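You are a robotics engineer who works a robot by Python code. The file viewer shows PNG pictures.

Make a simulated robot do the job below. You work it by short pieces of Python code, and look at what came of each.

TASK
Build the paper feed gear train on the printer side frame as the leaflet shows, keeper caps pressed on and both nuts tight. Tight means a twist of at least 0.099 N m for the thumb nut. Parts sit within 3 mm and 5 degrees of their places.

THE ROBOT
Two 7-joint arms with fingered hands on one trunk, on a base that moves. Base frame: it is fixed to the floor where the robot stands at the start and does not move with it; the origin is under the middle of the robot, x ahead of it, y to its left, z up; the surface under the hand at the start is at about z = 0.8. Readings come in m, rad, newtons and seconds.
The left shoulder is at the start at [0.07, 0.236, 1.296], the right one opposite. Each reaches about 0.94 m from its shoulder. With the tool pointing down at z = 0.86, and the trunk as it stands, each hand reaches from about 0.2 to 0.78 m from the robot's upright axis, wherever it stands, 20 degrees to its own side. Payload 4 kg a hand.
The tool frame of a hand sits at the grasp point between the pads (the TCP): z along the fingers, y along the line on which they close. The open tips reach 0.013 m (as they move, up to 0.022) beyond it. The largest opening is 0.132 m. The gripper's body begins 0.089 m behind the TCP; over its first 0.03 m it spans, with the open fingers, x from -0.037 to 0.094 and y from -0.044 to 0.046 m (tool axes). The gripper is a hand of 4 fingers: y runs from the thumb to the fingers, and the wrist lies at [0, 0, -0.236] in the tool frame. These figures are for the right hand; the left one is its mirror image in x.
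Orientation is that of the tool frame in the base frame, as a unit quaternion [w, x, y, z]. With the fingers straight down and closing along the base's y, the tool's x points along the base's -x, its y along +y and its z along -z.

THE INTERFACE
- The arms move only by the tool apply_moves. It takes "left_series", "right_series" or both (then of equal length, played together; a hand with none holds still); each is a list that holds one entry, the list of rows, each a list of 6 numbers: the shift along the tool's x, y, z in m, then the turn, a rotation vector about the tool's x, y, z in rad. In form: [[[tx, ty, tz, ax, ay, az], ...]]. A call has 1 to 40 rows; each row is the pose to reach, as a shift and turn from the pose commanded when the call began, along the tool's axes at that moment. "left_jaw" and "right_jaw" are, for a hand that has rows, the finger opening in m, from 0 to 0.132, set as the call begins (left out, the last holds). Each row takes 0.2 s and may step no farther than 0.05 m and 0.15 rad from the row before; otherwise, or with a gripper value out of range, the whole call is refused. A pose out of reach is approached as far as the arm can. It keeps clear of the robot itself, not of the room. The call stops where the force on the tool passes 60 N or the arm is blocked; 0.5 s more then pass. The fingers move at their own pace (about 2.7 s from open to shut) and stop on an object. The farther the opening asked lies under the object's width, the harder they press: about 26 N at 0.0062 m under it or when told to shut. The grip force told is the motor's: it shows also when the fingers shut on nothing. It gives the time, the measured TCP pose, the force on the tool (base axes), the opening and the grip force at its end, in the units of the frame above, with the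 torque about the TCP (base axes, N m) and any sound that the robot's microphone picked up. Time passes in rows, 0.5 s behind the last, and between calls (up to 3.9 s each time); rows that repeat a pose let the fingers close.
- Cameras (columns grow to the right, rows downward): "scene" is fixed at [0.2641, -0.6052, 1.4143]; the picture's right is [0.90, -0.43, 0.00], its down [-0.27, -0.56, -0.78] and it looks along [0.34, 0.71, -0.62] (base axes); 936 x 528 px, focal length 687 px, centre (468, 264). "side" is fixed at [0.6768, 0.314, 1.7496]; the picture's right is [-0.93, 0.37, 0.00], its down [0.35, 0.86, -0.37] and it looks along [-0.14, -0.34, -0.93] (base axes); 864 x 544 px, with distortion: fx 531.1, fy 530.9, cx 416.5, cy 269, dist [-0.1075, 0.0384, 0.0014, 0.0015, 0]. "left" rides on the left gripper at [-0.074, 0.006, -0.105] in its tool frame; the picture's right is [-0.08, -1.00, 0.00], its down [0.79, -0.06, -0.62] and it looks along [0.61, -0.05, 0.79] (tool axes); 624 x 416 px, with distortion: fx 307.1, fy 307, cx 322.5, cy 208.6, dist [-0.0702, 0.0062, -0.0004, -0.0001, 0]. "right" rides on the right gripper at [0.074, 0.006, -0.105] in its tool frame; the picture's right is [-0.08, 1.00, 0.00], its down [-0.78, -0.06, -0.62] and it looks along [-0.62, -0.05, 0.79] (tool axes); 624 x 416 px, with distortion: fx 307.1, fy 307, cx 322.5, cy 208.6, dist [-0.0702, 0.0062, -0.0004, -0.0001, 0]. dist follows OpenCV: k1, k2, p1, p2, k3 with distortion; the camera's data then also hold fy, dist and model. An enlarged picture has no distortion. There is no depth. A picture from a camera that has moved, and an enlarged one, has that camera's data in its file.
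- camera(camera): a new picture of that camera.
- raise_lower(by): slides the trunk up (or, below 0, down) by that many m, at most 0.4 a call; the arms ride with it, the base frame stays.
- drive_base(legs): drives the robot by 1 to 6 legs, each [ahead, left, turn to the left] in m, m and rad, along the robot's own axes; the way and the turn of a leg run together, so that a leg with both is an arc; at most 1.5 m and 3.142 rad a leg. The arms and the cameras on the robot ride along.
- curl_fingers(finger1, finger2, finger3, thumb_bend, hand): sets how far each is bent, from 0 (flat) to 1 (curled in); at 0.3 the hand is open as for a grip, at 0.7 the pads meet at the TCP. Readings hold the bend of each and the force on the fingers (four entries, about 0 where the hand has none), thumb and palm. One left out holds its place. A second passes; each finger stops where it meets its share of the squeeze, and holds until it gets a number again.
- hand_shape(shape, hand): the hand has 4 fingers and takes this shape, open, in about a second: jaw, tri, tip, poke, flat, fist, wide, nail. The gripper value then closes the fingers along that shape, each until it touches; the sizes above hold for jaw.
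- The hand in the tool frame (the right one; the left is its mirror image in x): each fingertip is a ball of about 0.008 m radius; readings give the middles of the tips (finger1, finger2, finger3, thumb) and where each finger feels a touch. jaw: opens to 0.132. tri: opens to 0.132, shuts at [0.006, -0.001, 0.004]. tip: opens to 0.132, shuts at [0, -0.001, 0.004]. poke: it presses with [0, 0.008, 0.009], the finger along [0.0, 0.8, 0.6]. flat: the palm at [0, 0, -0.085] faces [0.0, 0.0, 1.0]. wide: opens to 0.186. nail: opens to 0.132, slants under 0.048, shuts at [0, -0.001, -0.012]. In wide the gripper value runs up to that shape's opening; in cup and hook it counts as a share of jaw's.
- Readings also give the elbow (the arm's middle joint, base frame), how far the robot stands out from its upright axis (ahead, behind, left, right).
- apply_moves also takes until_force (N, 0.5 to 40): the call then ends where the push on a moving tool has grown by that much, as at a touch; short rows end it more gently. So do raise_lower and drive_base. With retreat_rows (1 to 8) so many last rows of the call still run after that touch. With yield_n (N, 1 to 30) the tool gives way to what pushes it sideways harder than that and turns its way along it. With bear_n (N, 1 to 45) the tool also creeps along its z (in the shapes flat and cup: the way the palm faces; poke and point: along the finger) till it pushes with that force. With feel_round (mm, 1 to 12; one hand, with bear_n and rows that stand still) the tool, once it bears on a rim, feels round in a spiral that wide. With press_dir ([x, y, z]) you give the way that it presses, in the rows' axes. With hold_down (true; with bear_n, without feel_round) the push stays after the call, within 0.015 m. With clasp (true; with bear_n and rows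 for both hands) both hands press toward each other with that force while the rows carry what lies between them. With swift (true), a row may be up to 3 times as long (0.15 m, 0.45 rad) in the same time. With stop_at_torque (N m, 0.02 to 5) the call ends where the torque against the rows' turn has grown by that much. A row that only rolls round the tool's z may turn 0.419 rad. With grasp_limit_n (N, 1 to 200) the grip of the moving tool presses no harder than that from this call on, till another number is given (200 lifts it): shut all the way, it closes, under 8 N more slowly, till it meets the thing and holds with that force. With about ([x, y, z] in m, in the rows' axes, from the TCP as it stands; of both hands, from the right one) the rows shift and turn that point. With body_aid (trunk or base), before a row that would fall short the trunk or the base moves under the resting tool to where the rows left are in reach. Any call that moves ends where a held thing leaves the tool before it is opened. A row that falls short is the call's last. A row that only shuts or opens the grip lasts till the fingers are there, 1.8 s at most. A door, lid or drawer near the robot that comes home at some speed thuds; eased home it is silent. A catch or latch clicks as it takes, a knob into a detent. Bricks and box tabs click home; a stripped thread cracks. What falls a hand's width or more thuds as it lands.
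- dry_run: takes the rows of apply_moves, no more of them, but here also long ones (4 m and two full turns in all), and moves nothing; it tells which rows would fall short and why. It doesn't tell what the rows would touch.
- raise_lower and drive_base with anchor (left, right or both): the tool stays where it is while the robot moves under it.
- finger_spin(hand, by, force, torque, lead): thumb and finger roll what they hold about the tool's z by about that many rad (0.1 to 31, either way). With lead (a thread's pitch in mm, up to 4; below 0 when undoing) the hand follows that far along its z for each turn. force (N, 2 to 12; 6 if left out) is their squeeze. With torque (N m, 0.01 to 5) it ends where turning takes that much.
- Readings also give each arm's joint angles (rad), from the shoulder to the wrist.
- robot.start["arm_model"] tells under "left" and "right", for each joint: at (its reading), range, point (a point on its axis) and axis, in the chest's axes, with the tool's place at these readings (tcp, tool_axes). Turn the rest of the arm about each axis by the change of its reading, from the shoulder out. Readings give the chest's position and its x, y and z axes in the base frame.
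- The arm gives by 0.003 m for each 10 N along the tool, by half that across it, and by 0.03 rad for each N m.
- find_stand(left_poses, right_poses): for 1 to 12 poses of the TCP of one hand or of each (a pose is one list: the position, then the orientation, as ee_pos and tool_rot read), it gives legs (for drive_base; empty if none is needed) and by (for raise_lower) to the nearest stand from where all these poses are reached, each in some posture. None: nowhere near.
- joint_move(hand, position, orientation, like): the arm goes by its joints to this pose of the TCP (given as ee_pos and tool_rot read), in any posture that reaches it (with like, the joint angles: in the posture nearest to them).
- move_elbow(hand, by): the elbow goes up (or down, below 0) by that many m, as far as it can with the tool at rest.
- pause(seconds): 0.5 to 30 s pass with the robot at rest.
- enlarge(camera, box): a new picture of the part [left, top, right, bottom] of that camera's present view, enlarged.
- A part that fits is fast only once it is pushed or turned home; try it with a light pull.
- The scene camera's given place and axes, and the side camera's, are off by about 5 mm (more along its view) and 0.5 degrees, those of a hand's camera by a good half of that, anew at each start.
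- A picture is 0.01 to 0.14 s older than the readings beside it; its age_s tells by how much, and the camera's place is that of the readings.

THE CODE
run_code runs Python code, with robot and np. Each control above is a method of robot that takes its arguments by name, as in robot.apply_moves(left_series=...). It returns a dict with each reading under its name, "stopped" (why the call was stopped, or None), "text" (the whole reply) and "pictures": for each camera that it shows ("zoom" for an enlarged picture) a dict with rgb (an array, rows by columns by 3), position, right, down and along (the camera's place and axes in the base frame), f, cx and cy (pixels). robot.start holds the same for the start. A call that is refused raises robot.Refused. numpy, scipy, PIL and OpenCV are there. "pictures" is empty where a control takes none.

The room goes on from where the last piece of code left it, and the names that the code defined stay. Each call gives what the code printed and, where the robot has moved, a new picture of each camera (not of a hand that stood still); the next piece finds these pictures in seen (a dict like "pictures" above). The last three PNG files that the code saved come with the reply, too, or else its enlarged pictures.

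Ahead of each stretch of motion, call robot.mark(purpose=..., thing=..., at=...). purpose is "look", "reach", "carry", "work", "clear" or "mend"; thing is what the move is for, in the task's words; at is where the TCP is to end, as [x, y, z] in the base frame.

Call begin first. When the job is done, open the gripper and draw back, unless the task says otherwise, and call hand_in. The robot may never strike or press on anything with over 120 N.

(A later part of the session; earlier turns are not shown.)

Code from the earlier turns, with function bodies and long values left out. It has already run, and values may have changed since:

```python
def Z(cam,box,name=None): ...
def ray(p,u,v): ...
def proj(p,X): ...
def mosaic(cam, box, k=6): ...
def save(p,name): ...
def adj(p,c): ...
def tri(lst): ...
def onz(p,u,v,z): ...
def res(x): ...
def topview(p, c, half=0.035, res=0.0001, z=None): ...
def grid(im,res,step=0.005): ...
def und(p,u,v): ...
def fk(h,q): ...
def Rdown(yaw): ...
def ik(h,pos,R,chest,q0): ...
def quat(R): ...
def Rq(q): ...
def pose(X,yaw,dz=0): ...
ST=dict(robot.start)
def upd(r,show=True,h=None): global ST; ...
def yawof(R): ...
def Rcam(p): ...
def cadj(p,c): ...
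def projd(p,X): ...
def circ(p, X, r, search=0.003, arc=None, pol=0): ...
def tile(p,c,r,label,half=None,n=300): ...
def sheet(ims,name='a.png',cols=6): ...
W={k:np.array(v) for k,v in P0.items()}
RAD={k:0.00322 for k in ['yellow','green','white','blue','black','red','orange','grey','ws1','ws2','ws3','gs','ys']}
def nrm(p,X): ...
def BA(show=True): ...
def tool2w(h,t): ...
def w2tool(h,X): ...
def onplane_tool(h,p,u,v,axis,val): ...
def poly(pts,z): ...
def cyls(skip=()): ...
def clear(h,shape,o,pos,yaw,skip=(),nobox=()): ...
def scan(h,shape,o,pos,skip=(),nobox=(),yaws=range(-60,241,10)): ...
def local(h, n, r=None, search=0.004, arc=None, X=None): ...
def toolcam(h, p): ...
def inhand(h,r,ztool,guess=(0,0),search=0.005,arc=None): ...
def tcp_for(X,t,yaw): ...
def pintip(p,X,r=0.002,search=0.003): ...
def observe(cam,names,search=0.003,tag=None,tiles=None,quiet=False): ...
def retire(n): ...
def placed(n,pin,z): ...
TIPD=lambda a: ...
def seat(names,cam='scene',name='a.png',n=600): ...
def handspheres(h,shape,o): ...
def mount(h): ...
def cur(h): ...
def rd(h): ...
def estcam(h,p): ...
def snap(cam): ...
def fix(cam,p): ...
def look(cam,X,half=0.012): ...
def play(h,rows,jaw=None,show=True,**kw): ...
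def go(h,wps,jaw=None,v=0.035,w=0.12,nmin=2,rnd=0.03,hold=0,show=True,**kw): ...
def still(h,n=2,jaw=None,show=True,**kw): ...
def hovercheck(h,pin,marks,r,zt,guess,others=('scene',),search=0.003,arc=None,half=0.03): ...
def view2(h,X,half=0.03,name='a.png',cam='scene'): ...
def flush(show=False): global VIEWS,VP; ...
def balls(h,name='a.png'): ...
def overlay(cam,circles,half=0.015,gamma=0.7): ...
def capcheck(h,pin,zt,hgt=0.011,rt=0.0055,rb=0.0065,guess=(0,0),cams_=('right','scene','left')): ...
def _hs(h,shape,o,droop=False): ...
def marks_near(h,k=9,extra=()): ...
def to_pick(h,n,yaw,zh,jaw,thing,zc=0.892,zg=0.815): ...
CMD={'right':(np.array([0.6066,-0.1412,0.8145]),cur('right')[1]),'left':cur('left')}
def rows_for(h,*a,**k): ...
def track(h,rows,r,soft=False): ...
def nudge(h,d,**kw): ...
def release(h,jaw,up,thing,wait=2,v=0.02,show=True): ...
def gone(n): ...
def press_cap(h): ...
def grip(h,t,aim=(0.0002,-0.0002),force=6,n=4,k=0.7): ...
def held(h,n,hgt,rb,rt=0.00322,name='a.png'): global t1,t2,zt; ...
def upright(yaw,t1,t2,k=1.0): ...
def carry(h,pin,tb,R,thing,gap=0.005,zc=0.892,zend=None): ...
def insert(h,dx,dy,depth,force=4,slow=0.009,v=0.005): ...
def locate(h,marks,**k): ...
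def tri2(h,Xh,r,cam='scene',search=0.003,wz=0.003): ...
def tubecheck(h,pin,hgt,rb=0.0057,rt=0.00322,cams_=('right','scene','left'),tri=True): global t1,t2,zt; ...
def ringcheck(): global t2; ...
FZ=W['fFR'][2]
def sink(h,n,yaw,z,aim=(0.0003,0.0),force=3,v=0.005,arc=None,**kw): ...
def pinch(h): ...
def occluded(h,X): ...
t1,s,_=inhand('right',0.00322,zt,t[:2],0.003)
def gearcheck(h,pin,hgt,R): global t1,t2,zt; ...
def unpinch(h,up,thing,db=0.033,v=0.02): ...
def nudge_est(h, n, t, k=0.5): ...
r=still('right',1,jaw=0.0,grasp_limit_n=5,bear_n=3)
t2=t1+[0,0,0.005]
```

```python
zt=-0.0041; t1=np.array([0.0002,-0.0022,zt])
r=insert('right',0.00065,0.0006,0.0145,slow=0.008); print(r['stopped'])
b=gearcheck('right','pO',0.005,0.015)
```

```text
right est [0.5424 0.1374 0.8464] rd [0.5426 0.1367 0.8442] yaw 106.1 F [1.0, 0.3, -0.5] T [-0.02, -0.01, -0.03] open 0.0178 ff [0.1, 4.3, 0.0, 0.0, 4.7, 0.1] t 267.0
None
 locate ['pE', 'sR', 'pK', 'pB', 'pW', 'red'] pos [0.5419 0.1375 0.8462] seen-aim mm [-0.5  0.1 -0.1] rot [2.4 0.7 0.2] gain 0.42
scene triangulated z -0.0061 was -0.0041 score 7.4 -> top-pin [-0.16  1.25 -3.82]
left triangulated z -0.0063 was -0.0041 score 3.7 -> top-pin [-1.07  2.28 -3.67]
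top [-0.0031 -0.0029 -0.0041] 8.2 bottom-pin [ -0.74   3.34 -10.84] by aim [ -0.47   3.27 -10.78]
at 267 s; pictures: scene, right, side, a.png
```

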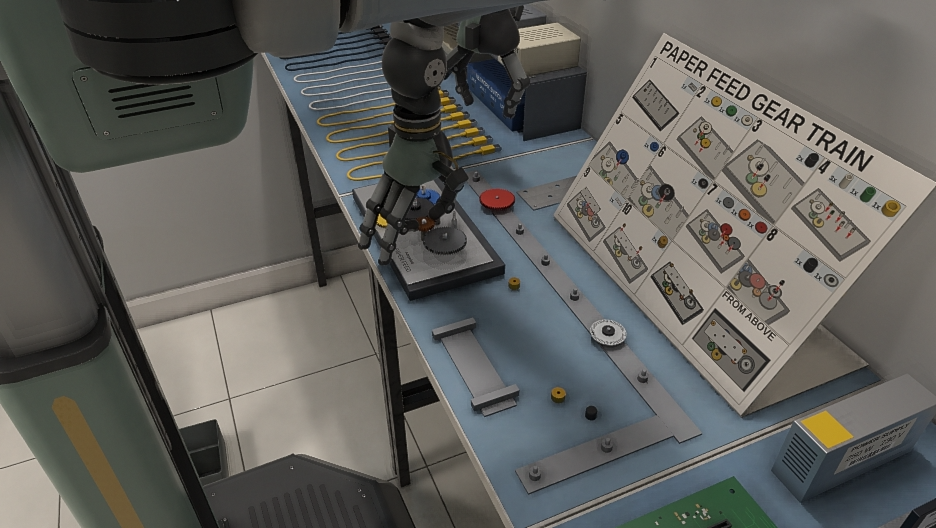

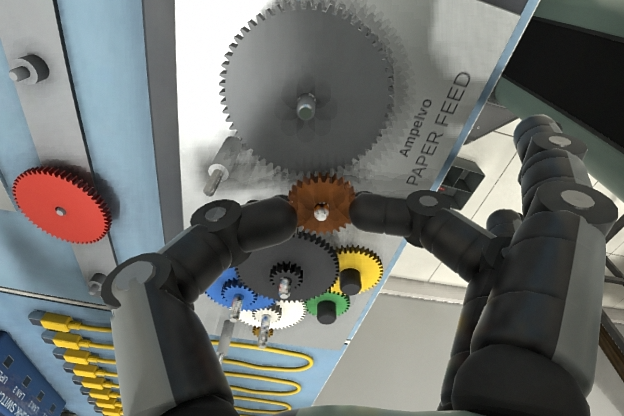

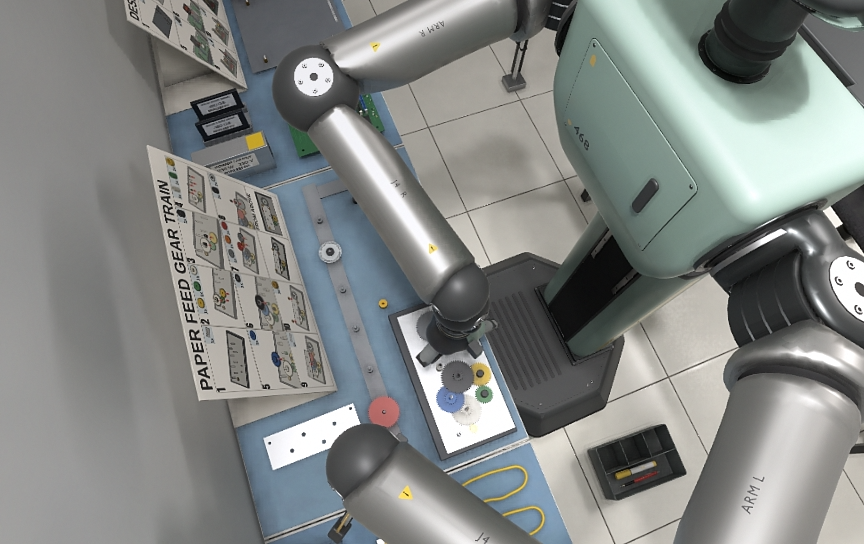

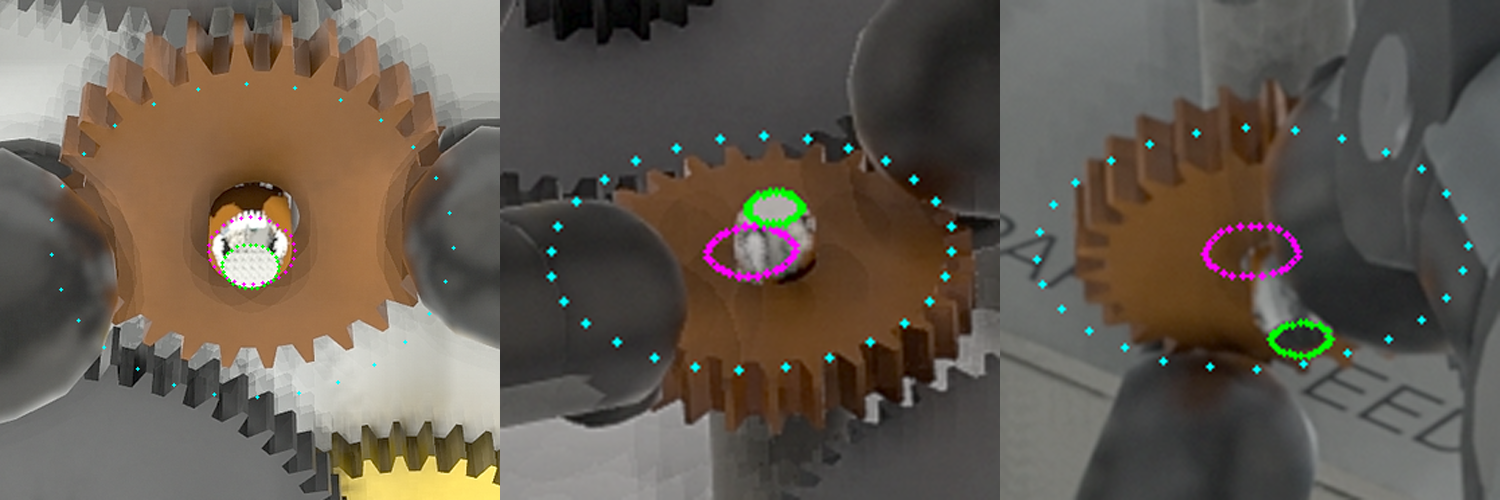

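```python
r=release('right',0.031,0.046,'orange gear')
W['orange']=np.r_[W['pO'][:2],FZ+0.023]
locate('right',marks_near('right'))
sheet(seat(['orange'],'scene')+seat(['orange'],'left')+seat(['orange'],'right'),'a.png')
for DROOP in (True,False):
    print('DROOP',DROOP)
    scan('left','tip',0.066,[*W['red'][:2],0.819],skip=('red',),yaws=range(-240,131,10))
    scan('left','tip',0.058,[*W['pR'][:2],0.857],skip=('pR',),yaws=range(-240,131,10))
    scan('left','tip',0.058,[*W['pR'][:2],0.861],skip=('pR',),yaws=range(-240,131,10))
```

```text
right est [0.5422 0.1375 0.8923] rd [0.5425 0.1378 0.892 ] yaw 106.1 F [-0.2, -0.7, 0.1] T [-0.02, -0.03, 0.0] open 0.0313 ff [0.1, 0.1, 0.0, 0.1, 0.0, 0.0] t 270.1
 locate ['pO', 'sR', 'pE', 'pK', 'pB', 'pW', 'sL'] pos [0.5426 0.1374 0.892 ] seen-aim mm [ 0.4 -0.  -0.3] rot [0.1 3.2 0.3] gain 0.32
DROOP True
left tip -240:-9base -230:-9base -220:-9base -210:-4base -200:2strip1 -190:2strip1 -180:2strip1 -170:2strip1 -160:2strip1 -150:-0leaflet -140:-11leaflet -130:3cover -120:-6leaflet -110:3cover -100:3cover -90:3cover -80:3cover -70:3cover -60:3cover -50:8 -40:6 -30:2strip1 -20:2strip1 -10:2strip1 0:2strip1 10:2strip1 20:-0base 30:-8base 40:-9base 50:-9base 60:-9blue 70:-9blue 80:-9blue 90:-9blue 100:-9blue 110:-9base 120:-9base 130:-9base
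left tip -240:-3orange -230:-8pO -220:-6pO -210:-3orange -200:-2grey -190:-2grey -180:-2grey -170:-6sR -160:-9sR -150:-6pK -140:-8pK -130:-4pK -120:-1black -110:3black -100:3black -90:3black -80:1orange -70:-3orange -60:-4pO -50:-10pO -40:-8pO -30:-3orange -20:-3grey -10:-6pW 0:-2grey 10:-6sR 20:-10sR 30:-6pK 40:-8pK 50:-4pK 60:-1black 70:3black 80:3black 90:3black 100:1orange 110:-3orange 120:-3orange 130:-8pO
left tip -240:-2pO -230:-6pO -220:-5pO -210:-1pE -200:1orange -190:2grey -180:-0pE -170:-4sR -160:-9sR -150:-6pK -140:-8pK -130:-4pK -120:2pK -110:6 -100:7 -90:7 -80:3orange -70:1orange -60:-4pO -50:-9pO -40:-8pO -30:-1pO -20:1grey -10:-6pW 0:-1pW 10:-5sR 20:-10sR 30:-6pK 40:-8pK 50:-4pK 60:2black 70:6 80:7 90:7 100:3orange 110:1orange 120:-2pO 130:-6pO
DROOP False
left tip -240:-3fplate -230:-3fplate -220:-3fplate -210:-0base -200:2strip1 -190:2strip1 -180:2strip1 -170:2strip1 -160:2strip1 -150:-0leaflet -140:-11leaflet -130:6 -120:-6leaflet -110:5 -100:4 -90:4cover -80:4 -70:5 -60:8 -50:9 -40:6 -30:2strip1 -20:2strip1 -10:2strip1 0:2strip1 10:2strip1 20:-0base 30:-3fplate 40:-3fplate 50:-3fplate 60:-9blue 70:-9blue 80:-9blue 90:-9blue 100:-9blue 110:-3fplate 120:-3fplate 130:-3fplate
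left tip -240:-3orange -230:-8pO -220:-6pO -210:-3orange -200:-2orange -190:-2grey -180:-0grey -170:-6sR -160:-9sR -150:-6pK -140:-8pK -130:-4pK -120:-1black -110:3black -100:3black -90:3black -80:1orange -70:-3orange -60:-4pO -50:-10pO -40:-8pO -30:-3orange -20:-3grey -10:-3grey 0:-2grey 10:-6sR 20:-10sR 30:-6pK 40:-8pK 50:-4pK 60:-1black 70:3black 80:3black 90:3black 100:1orange 110:-3orange 120:-3orange 130:-8pO
left tip -240:-2pO -230:-6pO -220:-5pO -210:1orange -200:1orange -190:2grey -180:2sR -170:-4sR -160:-9sR -150:-6pK -140:-8pK -130:-4pK -120:2pK -110:6 -100:7 -90:7 -80:3orange -70:1orange -60:-4pO -50:-9pO -40:-8pO -30:-1pO -20:1grey -10:1grey 0:1grey 10:-5sR 20:-10sR 30:-6pK 40:-8pK 50:-4pK 60:2black 70:6 80:7 90:7 100:3orange 110:1orange 120:-2pO 130:-6pO
at 270 s; pictures: scene, right, side, a.png
```

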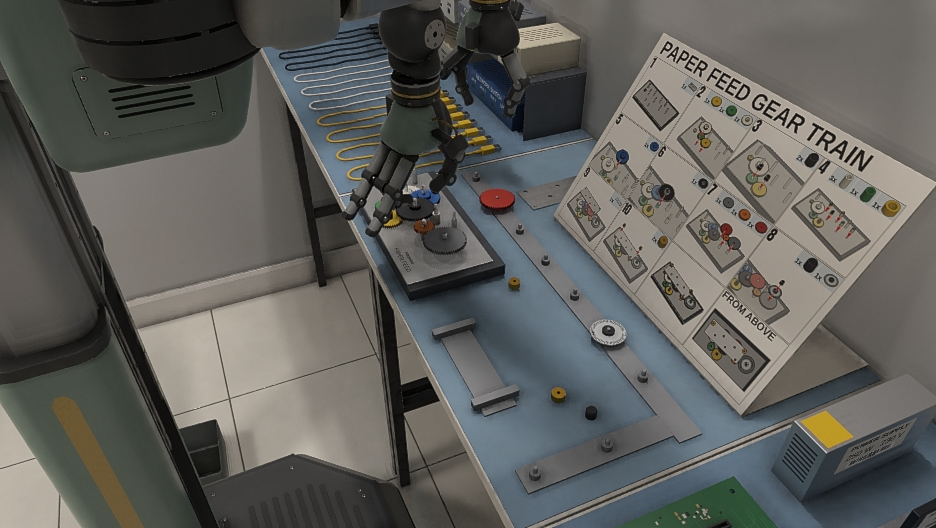

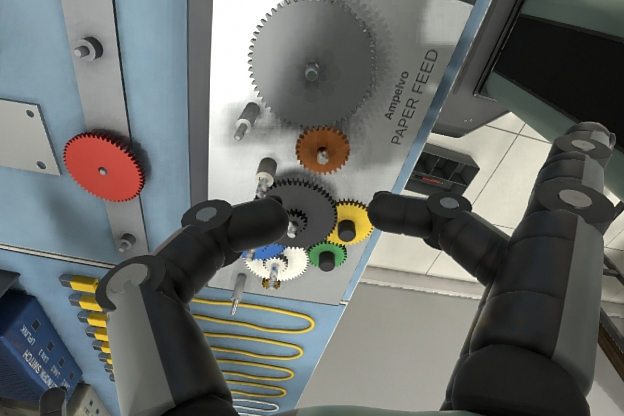

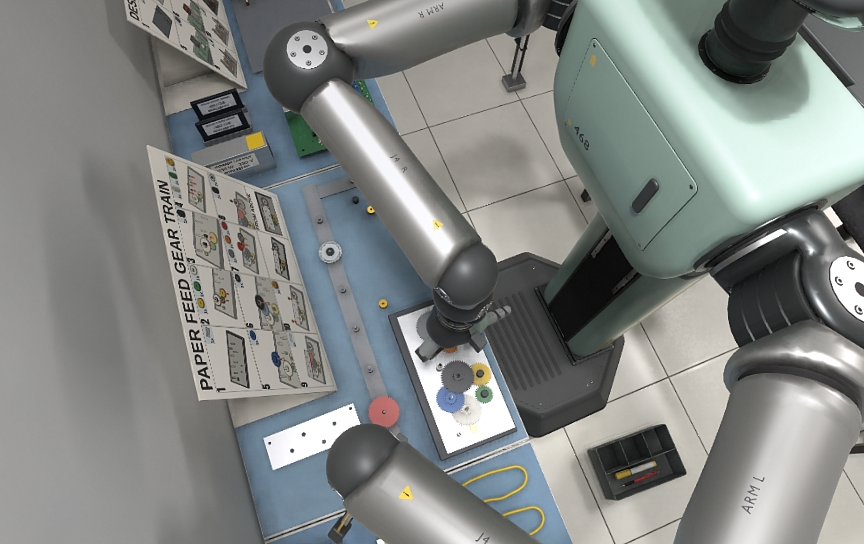

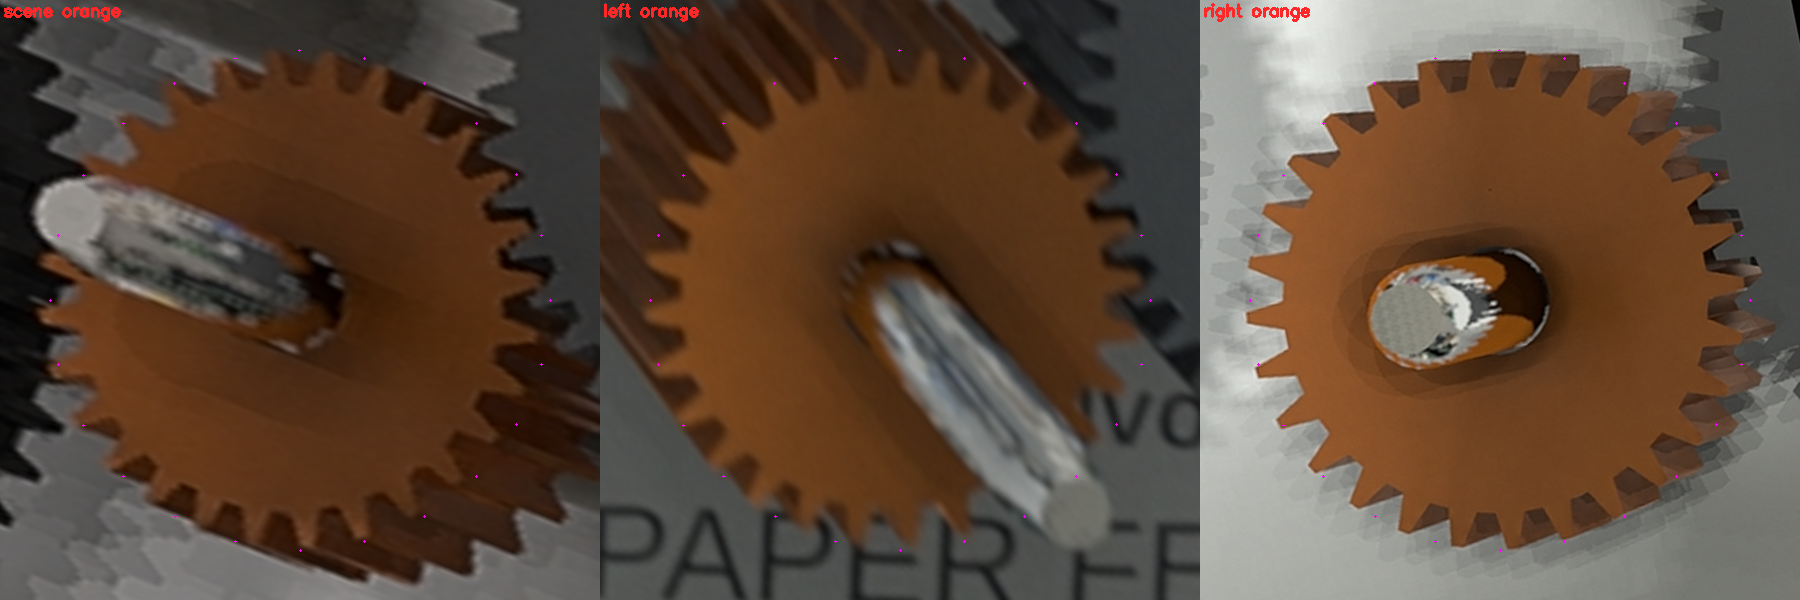

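```python
print(W['peg1'],W['enc'],W['black_0'],W['grey_0'],W['red'],W.get('blue_0'),W.get('white_0'),W['pY'],W['pG'],W['cap1'],W['cap3'])
PEGS=[(0.6745,-0.2025),(0.6826,-0.0417),(0.6852,0.0382),(0.6883,0.118),(0.6938,0.278),(0.5075,-0.2555)]
_cyls0=cyls
def cyls(skip=()):
    L=_cyls0(skip)
    for i,(x,y) in enumerate(PEGS): L+=[('pg%d'%i,x,y,0.006,0.8105),('pg%d'%i,x,y,0.003,0.818)]
    return L
DROOP=True
scan('left','tip',0.066,[*W['red'][:2],0.819],skip=('red',),yaws=range(-60,21,4))
scan('left','tip',0.058,[*W['pR'][:2],0.857],skip=('pR',),yaws=range(64,104,4))
scan('right','nail',0.026,[*W['enc'][:2],0.811],skip=('enc',))
scan('right','nail',0.024,[*W['pE'][:2],0.846],skip=('pE','grey'))
scan('right','tip',0.024,[*W['cap2'][:2],0.815],skip=('cap2',))
scan('right','tip',0.022,[*W['pE'][:2],0.862],skip=('pE','grey'))
rows=rows_for('left',[([*W['red'][:2],0.89],-2),([*W['red'][:2],0.819],-2),([*W['red'][:2],0.89],-2),([*W['pR'][:2],0.892],84),([*W['pR'][:2],0.857],84)],v=0.049,w=0.149)
print(robot.dry_run(left_series=[rows])['text'])
snap('scene'); a=look('scene',W['enc']-[0,0,0.004],0.03); save(a['rgb'],'a.png')
```

```text
[ 0.6789 -0.1963  0.8175] [ 0.6796 -0.1217  0.8169] [ 0.6824 -0.0417  0.8214] [0.6852 0.0382 0.8153] [0.6911 0.1981 0.8154] [0.6878 0.1181 0.8213] [0.6931 0.2778 0.8213] [0.5143 0.2024 0.8352] [0.5214 0.2366 0.8353] [0.5143 0.2024 0.8395] [0.5214 0.2366 0.8395]
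left tip -60:3cover -56:3cover -52:6 -48:9 -44:7 -40:6 -36:4 -32:3strip1 -28:0pg4 -24:-4pg4 -20:-8pg4 -16:-8pg4 -12:-4pg4 -8:1pg4 -4:2strip1 0:2strip1 4:1pg4 8:-4pg4 12:-8pg4 16:-8pg4 20:-4pg4
left tip 64:0black 68:2black 72:3black 76:3black 80:3black 84:3black 88:3black 92:3black 96:3orange 100:1orange
right nail -60:-26leaflet -50:-19leaflet -40:-10leaflet -30:-5strip1 -20:-9pg1 -10:-5strip1 0:-3strip1 10:-8pg1 20:-7pg1 30:1strip1 40:9 50:9 60:9 70:10 80:10 90:10 100:6 110:5 120:9 130:3nutB 140:9 150:-4strip1 160:-9peg1 170:-5strip1 180:-0strip1 190:-8pg0 200:-9peg1 210:-4leaflet 220:-14leaflet 230:-22leaflet 240:-28leaflet
right nail -60:3sR -50:-2sR -40:-4sR -30:-7black -20:-7black -10:-7black 0:-7black 10:-7black 20:-7black 30:-7black 40:-2black 50:8 60:9 70:9 80:10 90:11 100:9 110:9 120:2sR 130:-4sR 140:-6sR 150:-2sR 160:4 170:6 180:3pO 190:-0pO 200:-1pO 210:1pO 220:5 230:7 240:9
right tip -60:-9peg1 -50:-1strip1 -40:-1strip1 -30:2strip2 -20:1strip2 -10:1strip2 0:0strip2 10:1strip2 20:0rail1 30:-7rail1 40:-1rest 50:3nutB 60:-7rail1 70:-1rest 80:6 90:-0strip2 100:-1strip2 110:-1strip2 120:-1strip2 130:-1strip2 140:-1strip2 150:-1strip2 160:-0peg2 170:-2peg2 180:-0peg2 190:3nutB 200:-0strip2 210:-1strip2 220:-1strip1 230:-1strip1 240:-1strip1
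right tip -60:8 -50:4 -40:3sR -30:-1pR -20:6 -10:5 0:-0pR 10:3pR 20:4pK 30:6 40:7 50:9 60:11 70:11 80:11 90:11 100:11 110:11 120:11 130:9 140:9 150:10 160:8 170:6 180:4 190:4orange 200:3orange 210:4orange 220:5 230:7 240:9
left hand would fall short: row 14, 15, 16, 17, 18, 19, 20, 21, 22 (row 14: the arm would meet the other arm; short by 0.011 m and 0.14 rad; the last pose is in reach with the trunk moved by -0.4 m; with body_aid the robot looks for a place from which the rows are in reach)
left fingertips at the last pose, as now bent (base frame): [[0.476, 0.2, 0.869], [0.538, 0.17, 0.852], [0.47, 0.154, 0.869], [0.613, 0.162, 0.853]]
at 270 s; pictures: scene, side, a.png
```

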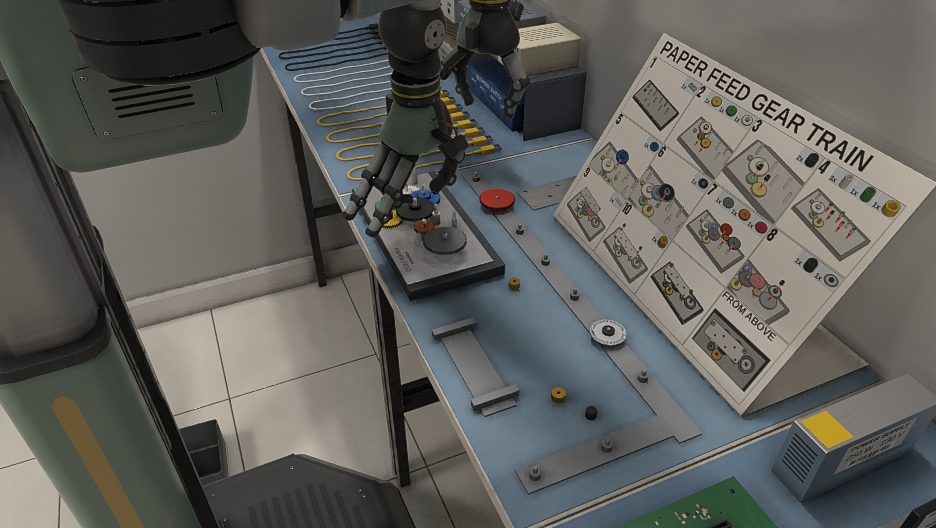

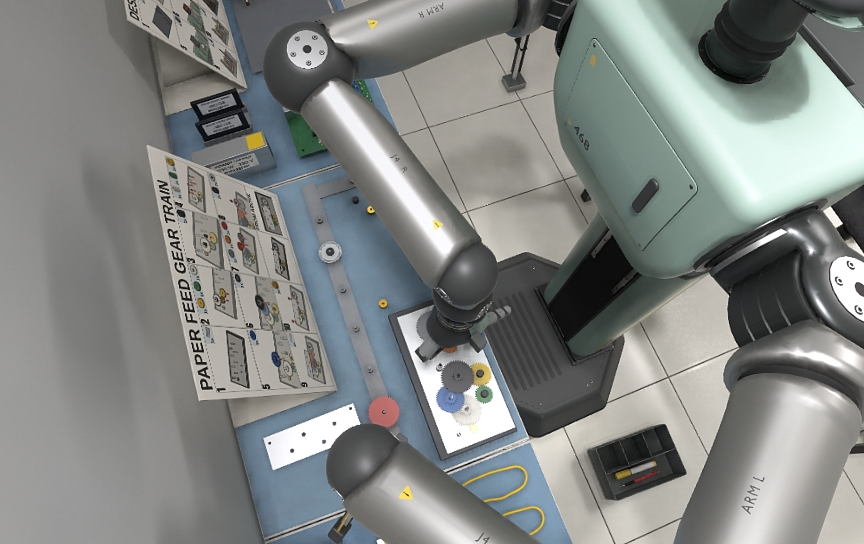

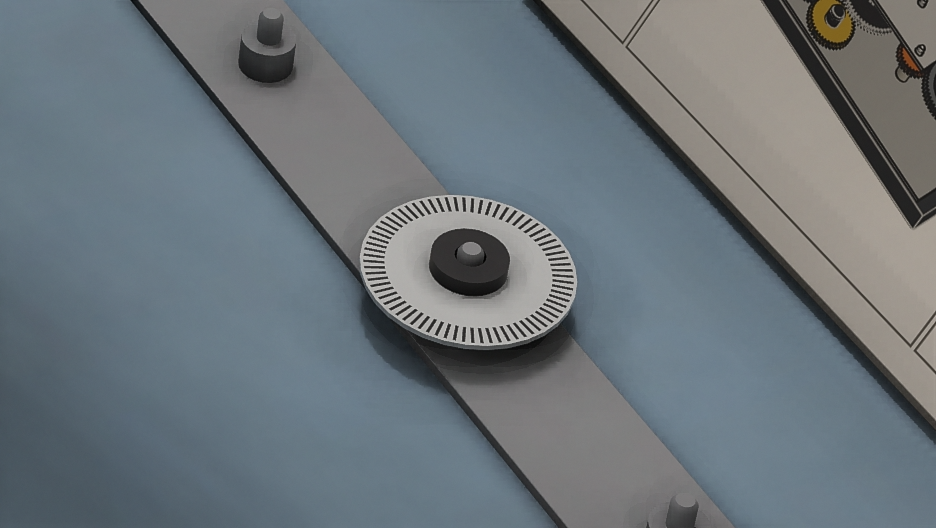

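```python
W['enc_peg']=W['enc'].copy(); W['enc']=np.r_[W['enc'][:2],0.8153]; RAD['enc']=0.008
PEGS[0]=tuple(W['peg1'][:2])
to_pick('right','enc',85,0.838,0.027,'encoder disc',zg=0.811)
t_,s,im=inhand('right',0.008,w2tool('right',W['enc'])[2],(0,0),0.003); print('hub',t_,s)
rows=rows_for('left',[([*W['red'][:2],0.89],-2),([*W['red'][:2],0.819],-2),([*W['red'][:2],0.89],-2),([*W['pR'][:2],0.892],84),([*W['pR'][:2],0.857],84)],v=0.049,w=0.149)
tx=robot.dry_run(left_series=[rows])['text']; print(tx)
if 'every row is in reach' in tx:
    to_pick('left','red',-2,0.846,0.066,'red gear',zg=0.819)
    t2_,s,im2=inhand('left',0.00322,w2tool('left',W['red'])[2],(0,0),0.003); print('red',t2_,s)
    save(np.hstack([im,im2]),'a.png')
```

```text
right est [ 0.6796 -0.1217  0.838 ] rd [ 0.6803 -0.122   0.8374] yaw 85.1 F [0.8, -1.0, 0.7] T [0.0, 0.02, -0.01] open 0.0265 ff [0.0, 0.0, 0.0, 0.1, 0.1, 0.0] t 273.4
 (too few marks to locate)
enc in tool [-0.      0.      0.0227]
hub [0.0011 0.0003 0.0227] 6.520753860473633
every row is in reach
left fingertips at the last pose, as now bent (base frame): [[0.476, 0.2, 0.869], [0.538, 0.17, 0.852], [0.47, 0.154, 0.869], [0.613, 0.162, 0.853]]
left est [0.6911 0.1981 0.846 ] rd [0.6934 0.1969 0.8457] yaw -2.2 F [0.2, -0.8, -0.3] T [0.0, 0.0, 0.01] open 0.0652 ff [0.0, 0.1, 0.1, 0.1, 0.0, 0.0] t 275.9
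 locate ['pB', 'sR', 'pK', 'pW', 'mot', 'pO', 'nutA'] pos [0.6915 0.1963 0.8472] seen-aim mm [ 0.4 -1.7  1.2] rot [ 1.8  1.5 -2.7] gain 0.52
red in tool [0.0005 0.0016 0.0319]
red [0.0003 0.0017 0.0319] 5.4792304039001465
at 276 s; pictures: scene, right, left, side, a.png
```

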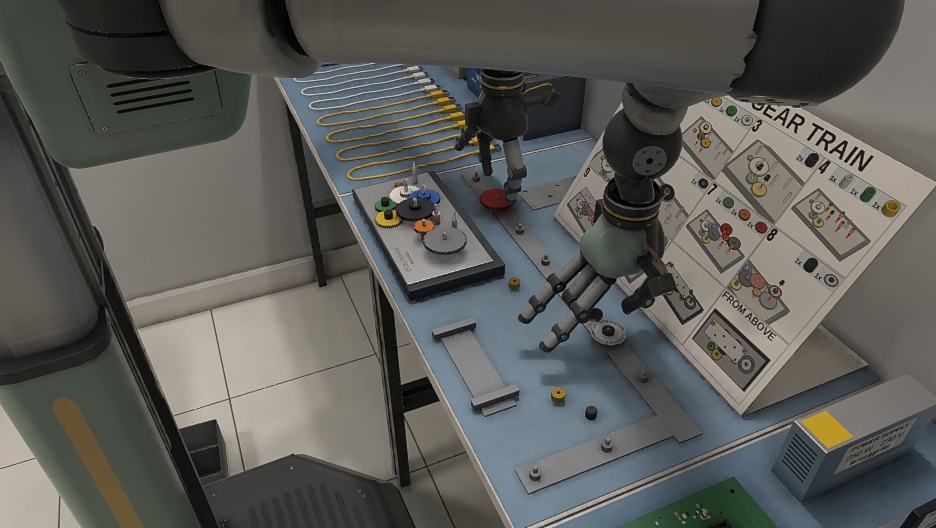

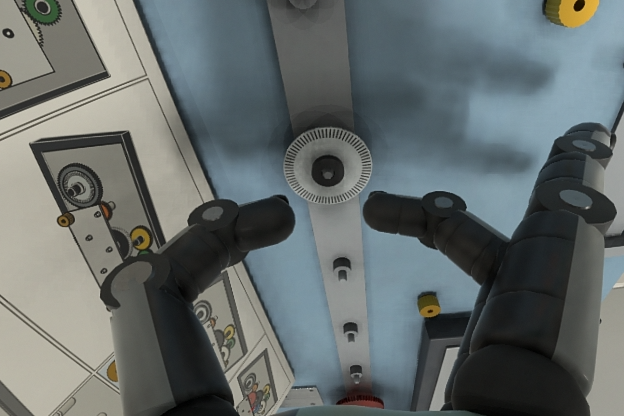

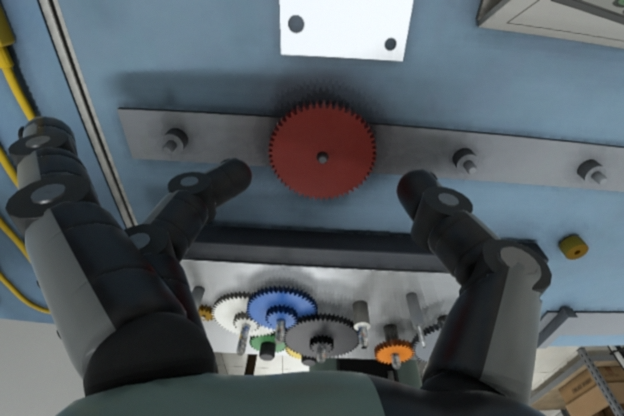

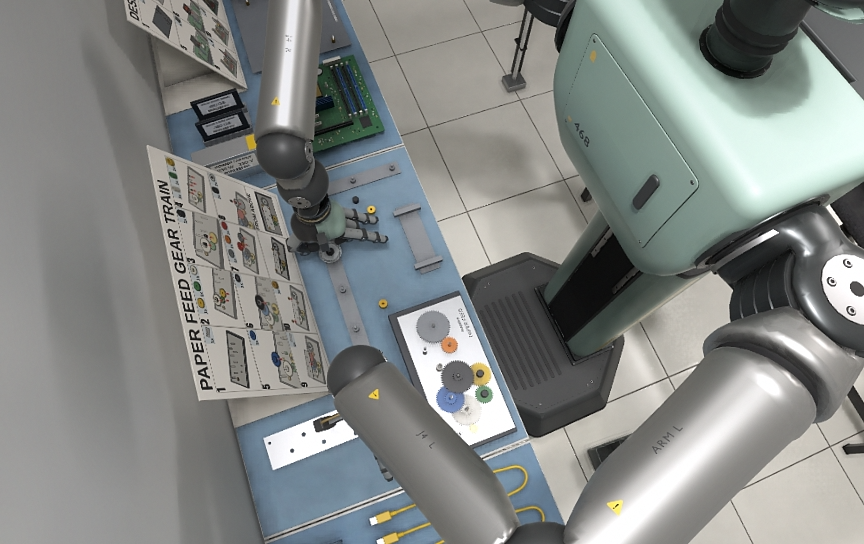

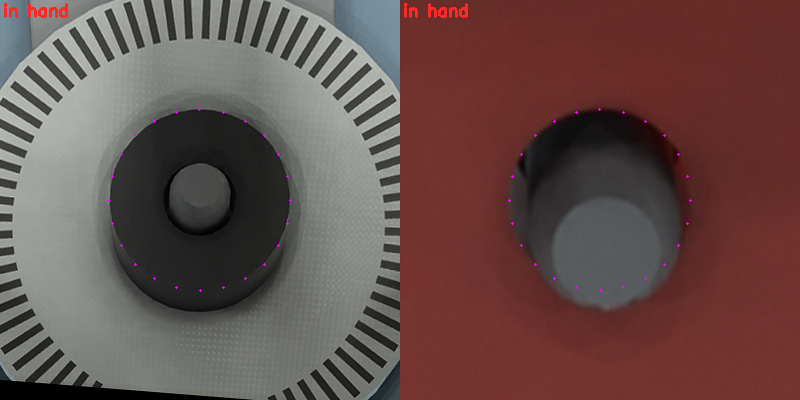

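```python
t=sink('left','red',-2,0.8190,aim=(0.0,0.0))
view2('left',W['red'],0.045)
```

```text
left est [0.6911 0.1981 0.819 ] rd [0.6917 0.1972 0.8189] yaw -2.2 F [0.5, -0.1, -1.0] T [-0.01, 0.04, -0.03] open 0.0652 ff [0.1, 0.0, 0.1, 0.0, 0.0, 0.0] t 277.6
LOCATE FAILED
red in tool [-0.      0.      0.0036] direct [-0.001   0.0006  0.0036] 5.2 tips [[-0.0231, 0.1014, -0.012], [-0.0001, 0.0415, 0.0053], [0.0229, 0.1025, -0.0116], [-0.0002, -0.0416, 0.0042]]
at 278 s; pictures: scene, left, side, a.png
```

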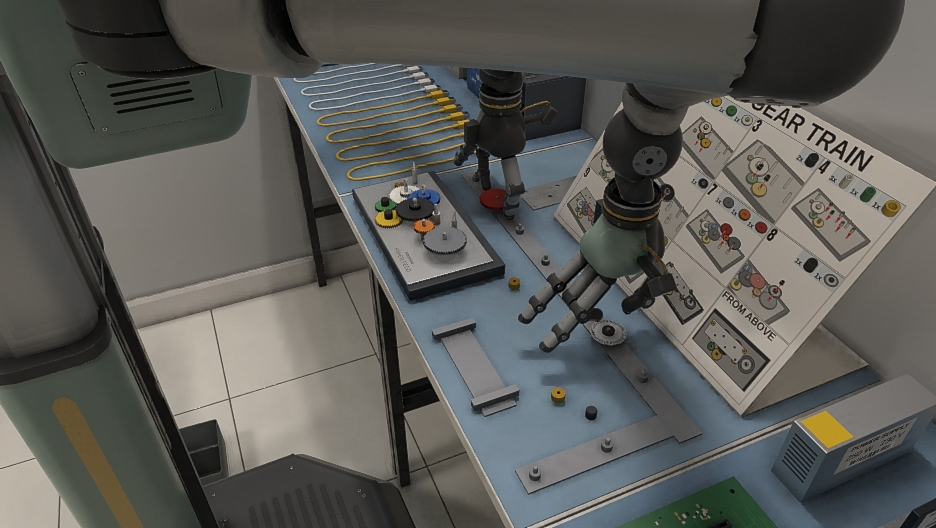

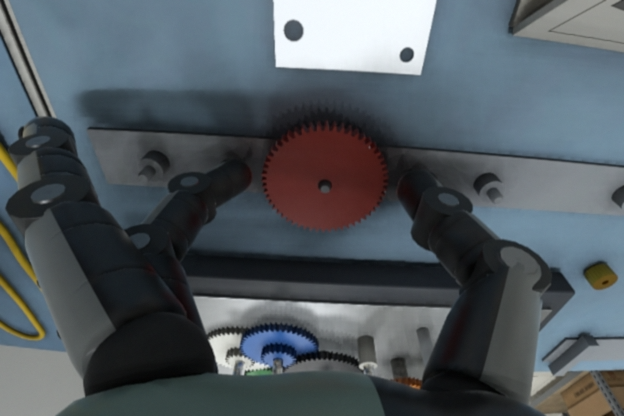

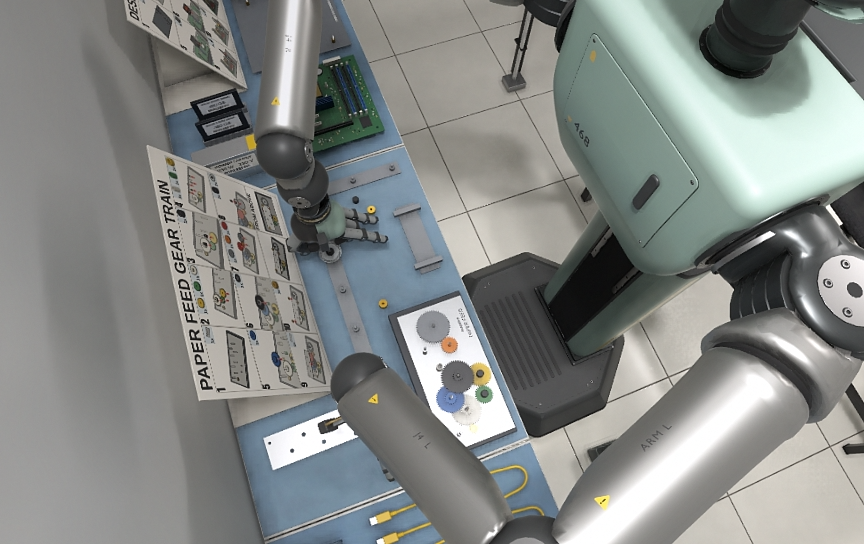

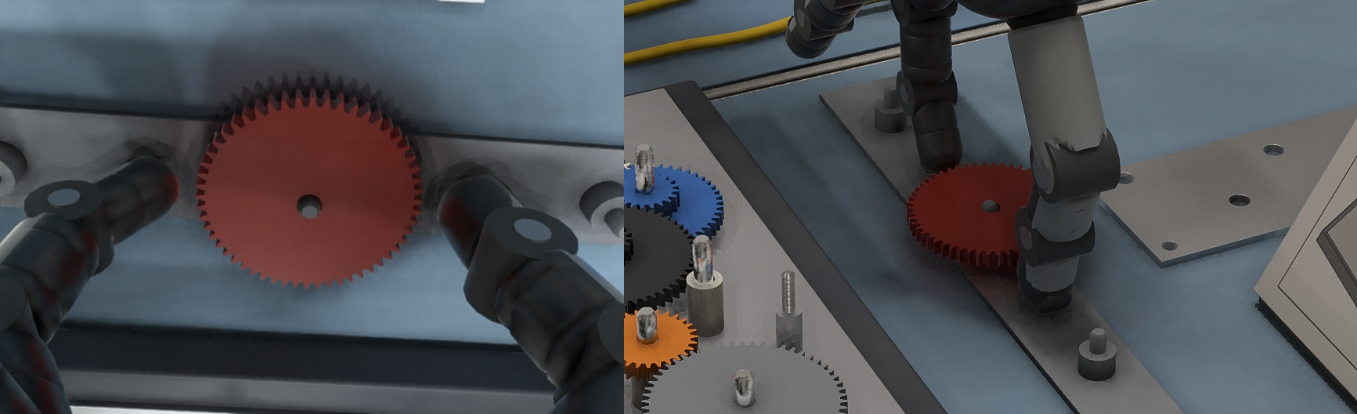

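```python
r=play('left',[[-0.0006,0.0004,0.0,0,0,0]]*4,jaw=0.0,grasp_limit_n=6); print(r['left_fingertips'],r['left_touch'])
held('left','red',0.005,0.028)
```

```text
left est [0.6917 0.1984 0.819 ] rd [0.693  0.1974 0.8191] yaw -2.2 F [0.5, -0.8, -0.1] T [0.01, 0.03, -0.03] open 0.0472 ff [0.0, 5.1, 0.0, 0.0, 5.1, 0.0] t 279.7
[[-0.023, 0.0813, 0.0022], [0.0006, 0.032, 0.0051], [0.0231, 0.0891, -0.0011], [0.0002, -0.0337, 0.0048]] [None, [0.0007, 0.0263, 0.0052], None, [0.0007, -0.0267, 0.0044]]
 (too few marks to locate)
was [ 0.0006 -0.0004  0.0036] top [0.0009 0.0003 0.0036] 6.8 bottom [0.001  0.0003 0.0086] 4.6
at 280 s; pictures: scene, left, side, a.png
```

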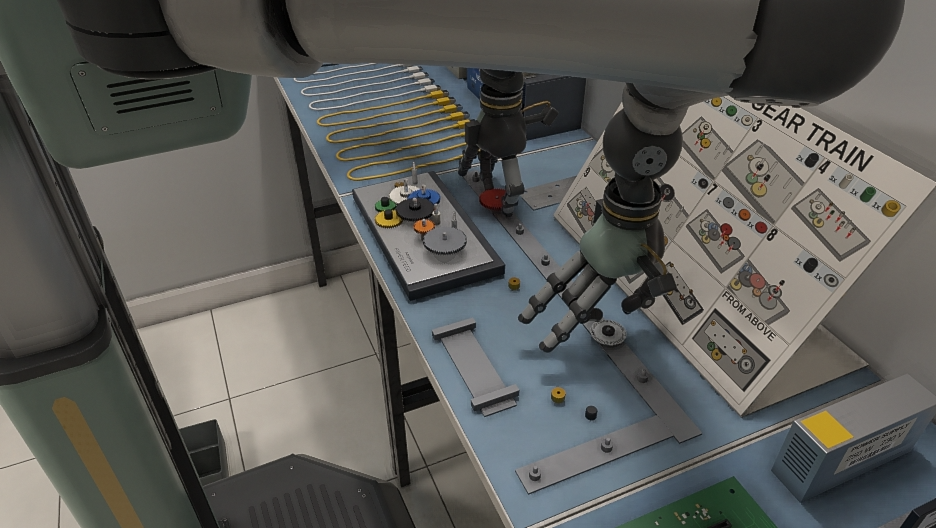

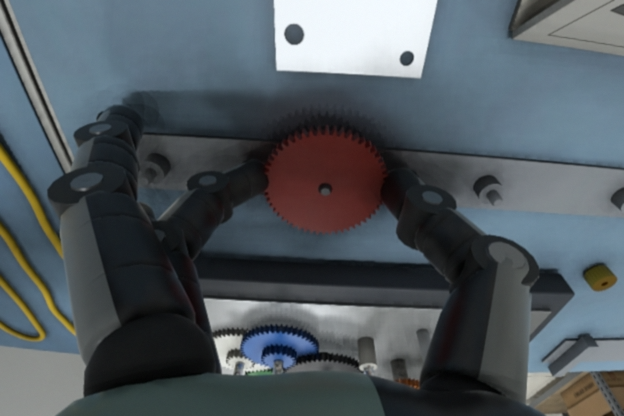

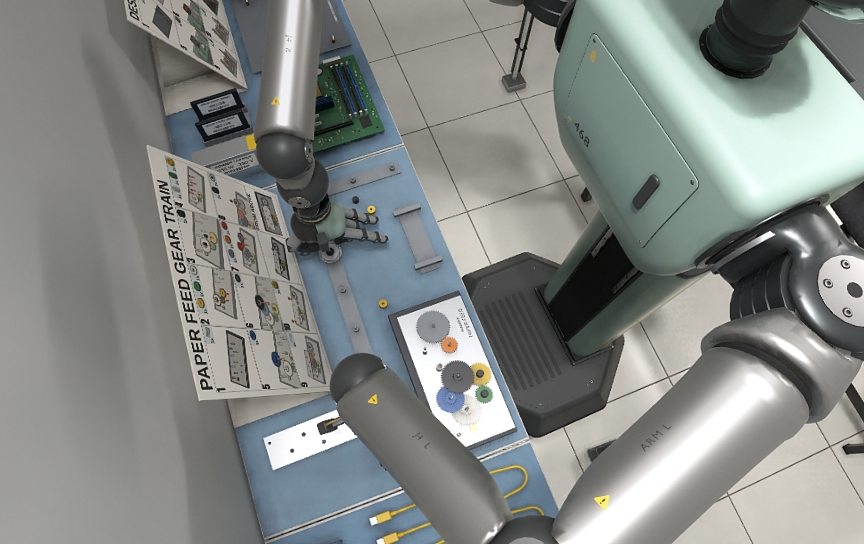

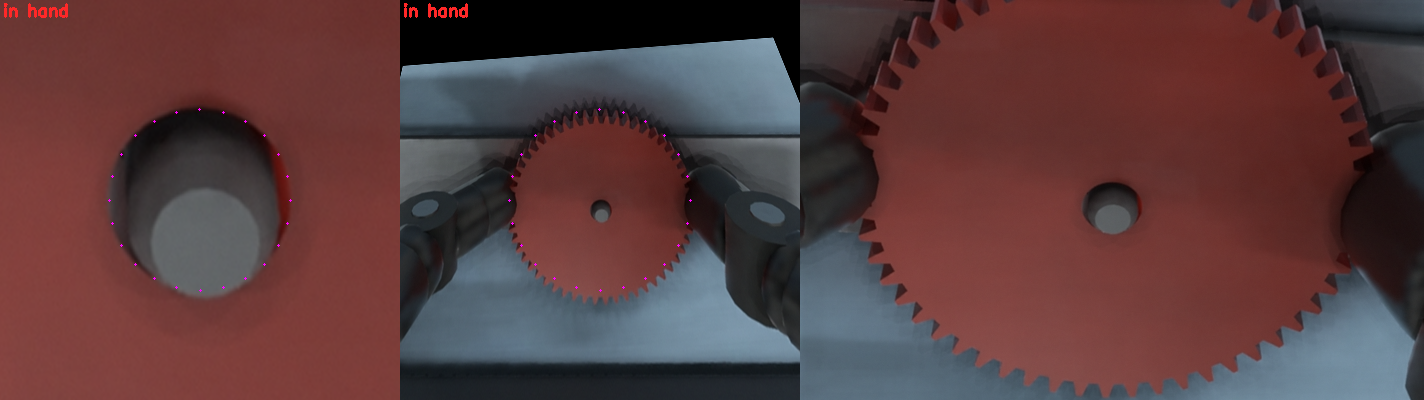

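```python
t2=t1+[0,0,0.005]; gone('red')
carry('left','pR',t2,84,'red gear',gap=0.005,zc=0.892,zend=0.857)
def gearcheck(h,pin,hgt,R,cams=('scene',),rt=0.00322):
    global t1,t2,zt
    locate(h,[n for n in marks_near(h,11) if n!=pin])
    t1,s1,im=inhand(h,rt,zt,t1[:2],0.003)
    for cam in cams:
        X,s=tri2(h,tool2w(h,t1),rt,cam,0.004); z=w2tool(h,X)[2]; print(cam,'triangulated z',round(z,4),'was',round(zt,4),'score',round(s,1),'-> top-pin',np.round((X-W[pin])*1000,2))
    t2=t1+[0,0,hgt]; b=tool2w(h,t2)-W[pin]
    print('top',t1,round(s1,1),'bottom-pin',np.round(b*1000,2),'by aim',np.round((CMD[h][0]+CMD[h][1]@t2-W[pin])*1000,2))
    cs=[(tool2w(h,t1),rt),(W[pin],0.002),(tool2w(h,t2-[0,0,0.005]),R)]
    ims=[]
    for c in (h,)+tuple(cams):
        try: ims.append(overlay(c,cs,half=R*1.25))
        except Exception as ex: print(c,'no view')
    save(np.hstack(ims),'a.png'); return b
b=gearcheck('left','pR',0.005,0.028)
```

```text
left est [0.5748 0.1668 0.8699] rd [0.5753 0.1673 0.869 ] yaw 84.0 F [-0.1, -0.1, -0.6] T [-0.01, 0.0, -0.02] open 0.0473 ff [0.0, 5.1, 0.0, 0.1, 5.1, 0.0] t 284.2
 locate ['pK', 'sR', 'pO', 'pB', 'pE'] pos [0.5752 0.1666 0.8701] seen-aim mm [ 0.4 -0.2  0.2] rot [1.2 1.  2.6] gain 0.46
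scene triangulated z 0.0034 was 0.0036 score 6.4 -> top-pin [ 0.24  0.01 10.43]
top [0.0009 0.0003 0.0036] 7.9 bottom-pin [ 0.35 -0.17  5.23] by aim [ 0.16 -0.08  5.11]
at 284 s; pictures: scene, left, side, a.png
```

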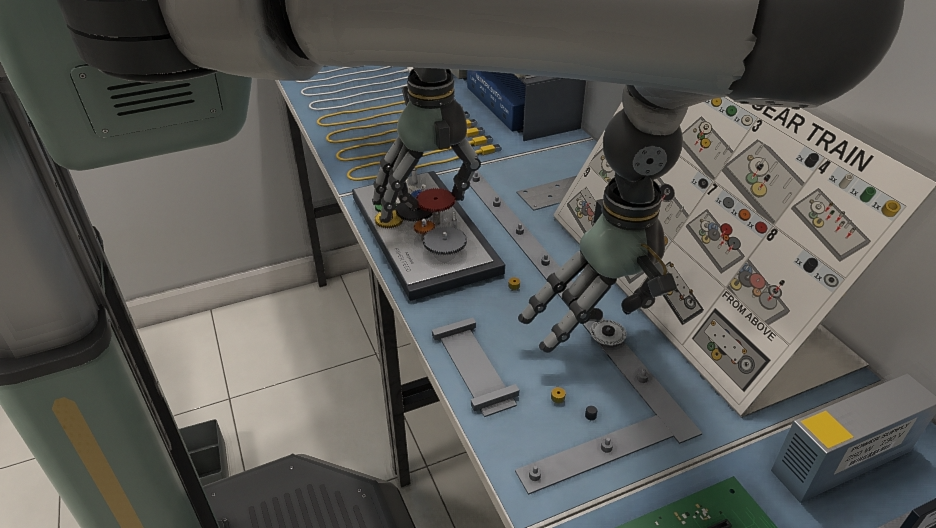

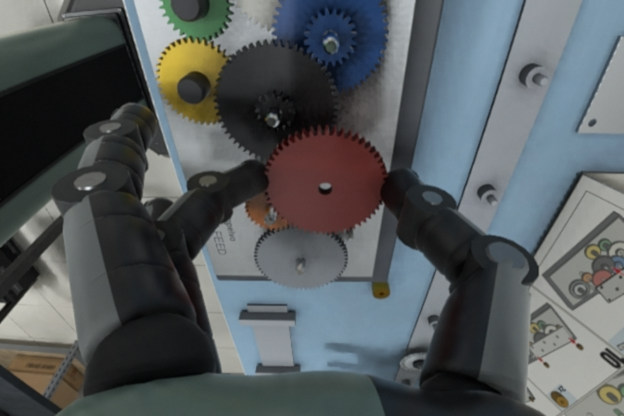

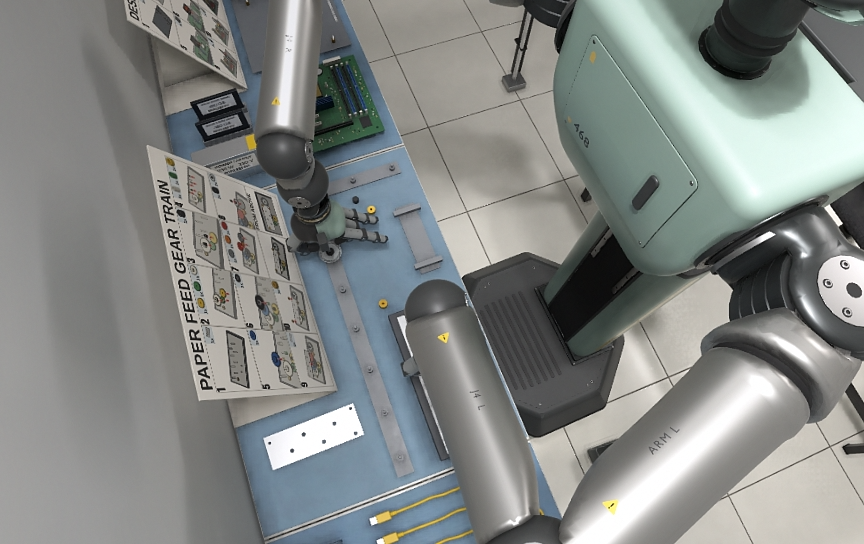

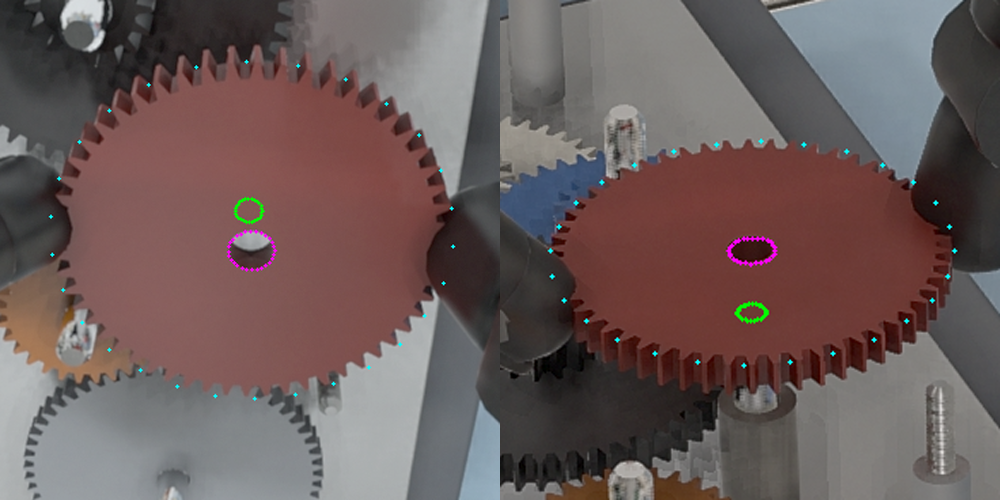

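```python
r=insert('left',-0.0002,0.0001,0.0130,slow=0.009); print(r['stopped'])
b=gearcheck('left','pR',0.005,0.028)
```

```text
left est [0.5748 0.1668 0.857 ] rd [0.5755 0.1676 0.8552] yaw 84.0 F [-0.3, 0.1, 0.1] T [0.02, 0.01, -0.01] open 0.0473 ff [0.0, 5.2, 0.0, 0.0, 5.0, 0.1] t 285.7
None
 locate ['pK', 'sR', 'pO', 'pB', 'pE'] pos [0.5752 0.1669 0.8565] seen-aim mm [ 0.4  0.1 -0.5] rot [0.7 0.3 0.9] gain 0.33
scene triangulated z 0.0016 was 0.0036 score 4.8 -> top-pin [ 0.74 -0.36 -1.4 ]
top [ 0.0028 -0.0007  0.0036] 6.0 bottom-pin [ 1.05 -1.88 -8.39] by aim [ 0.81 -1.94 -8.06]
at 286 s; pictures: scene, left, side, a.png
```

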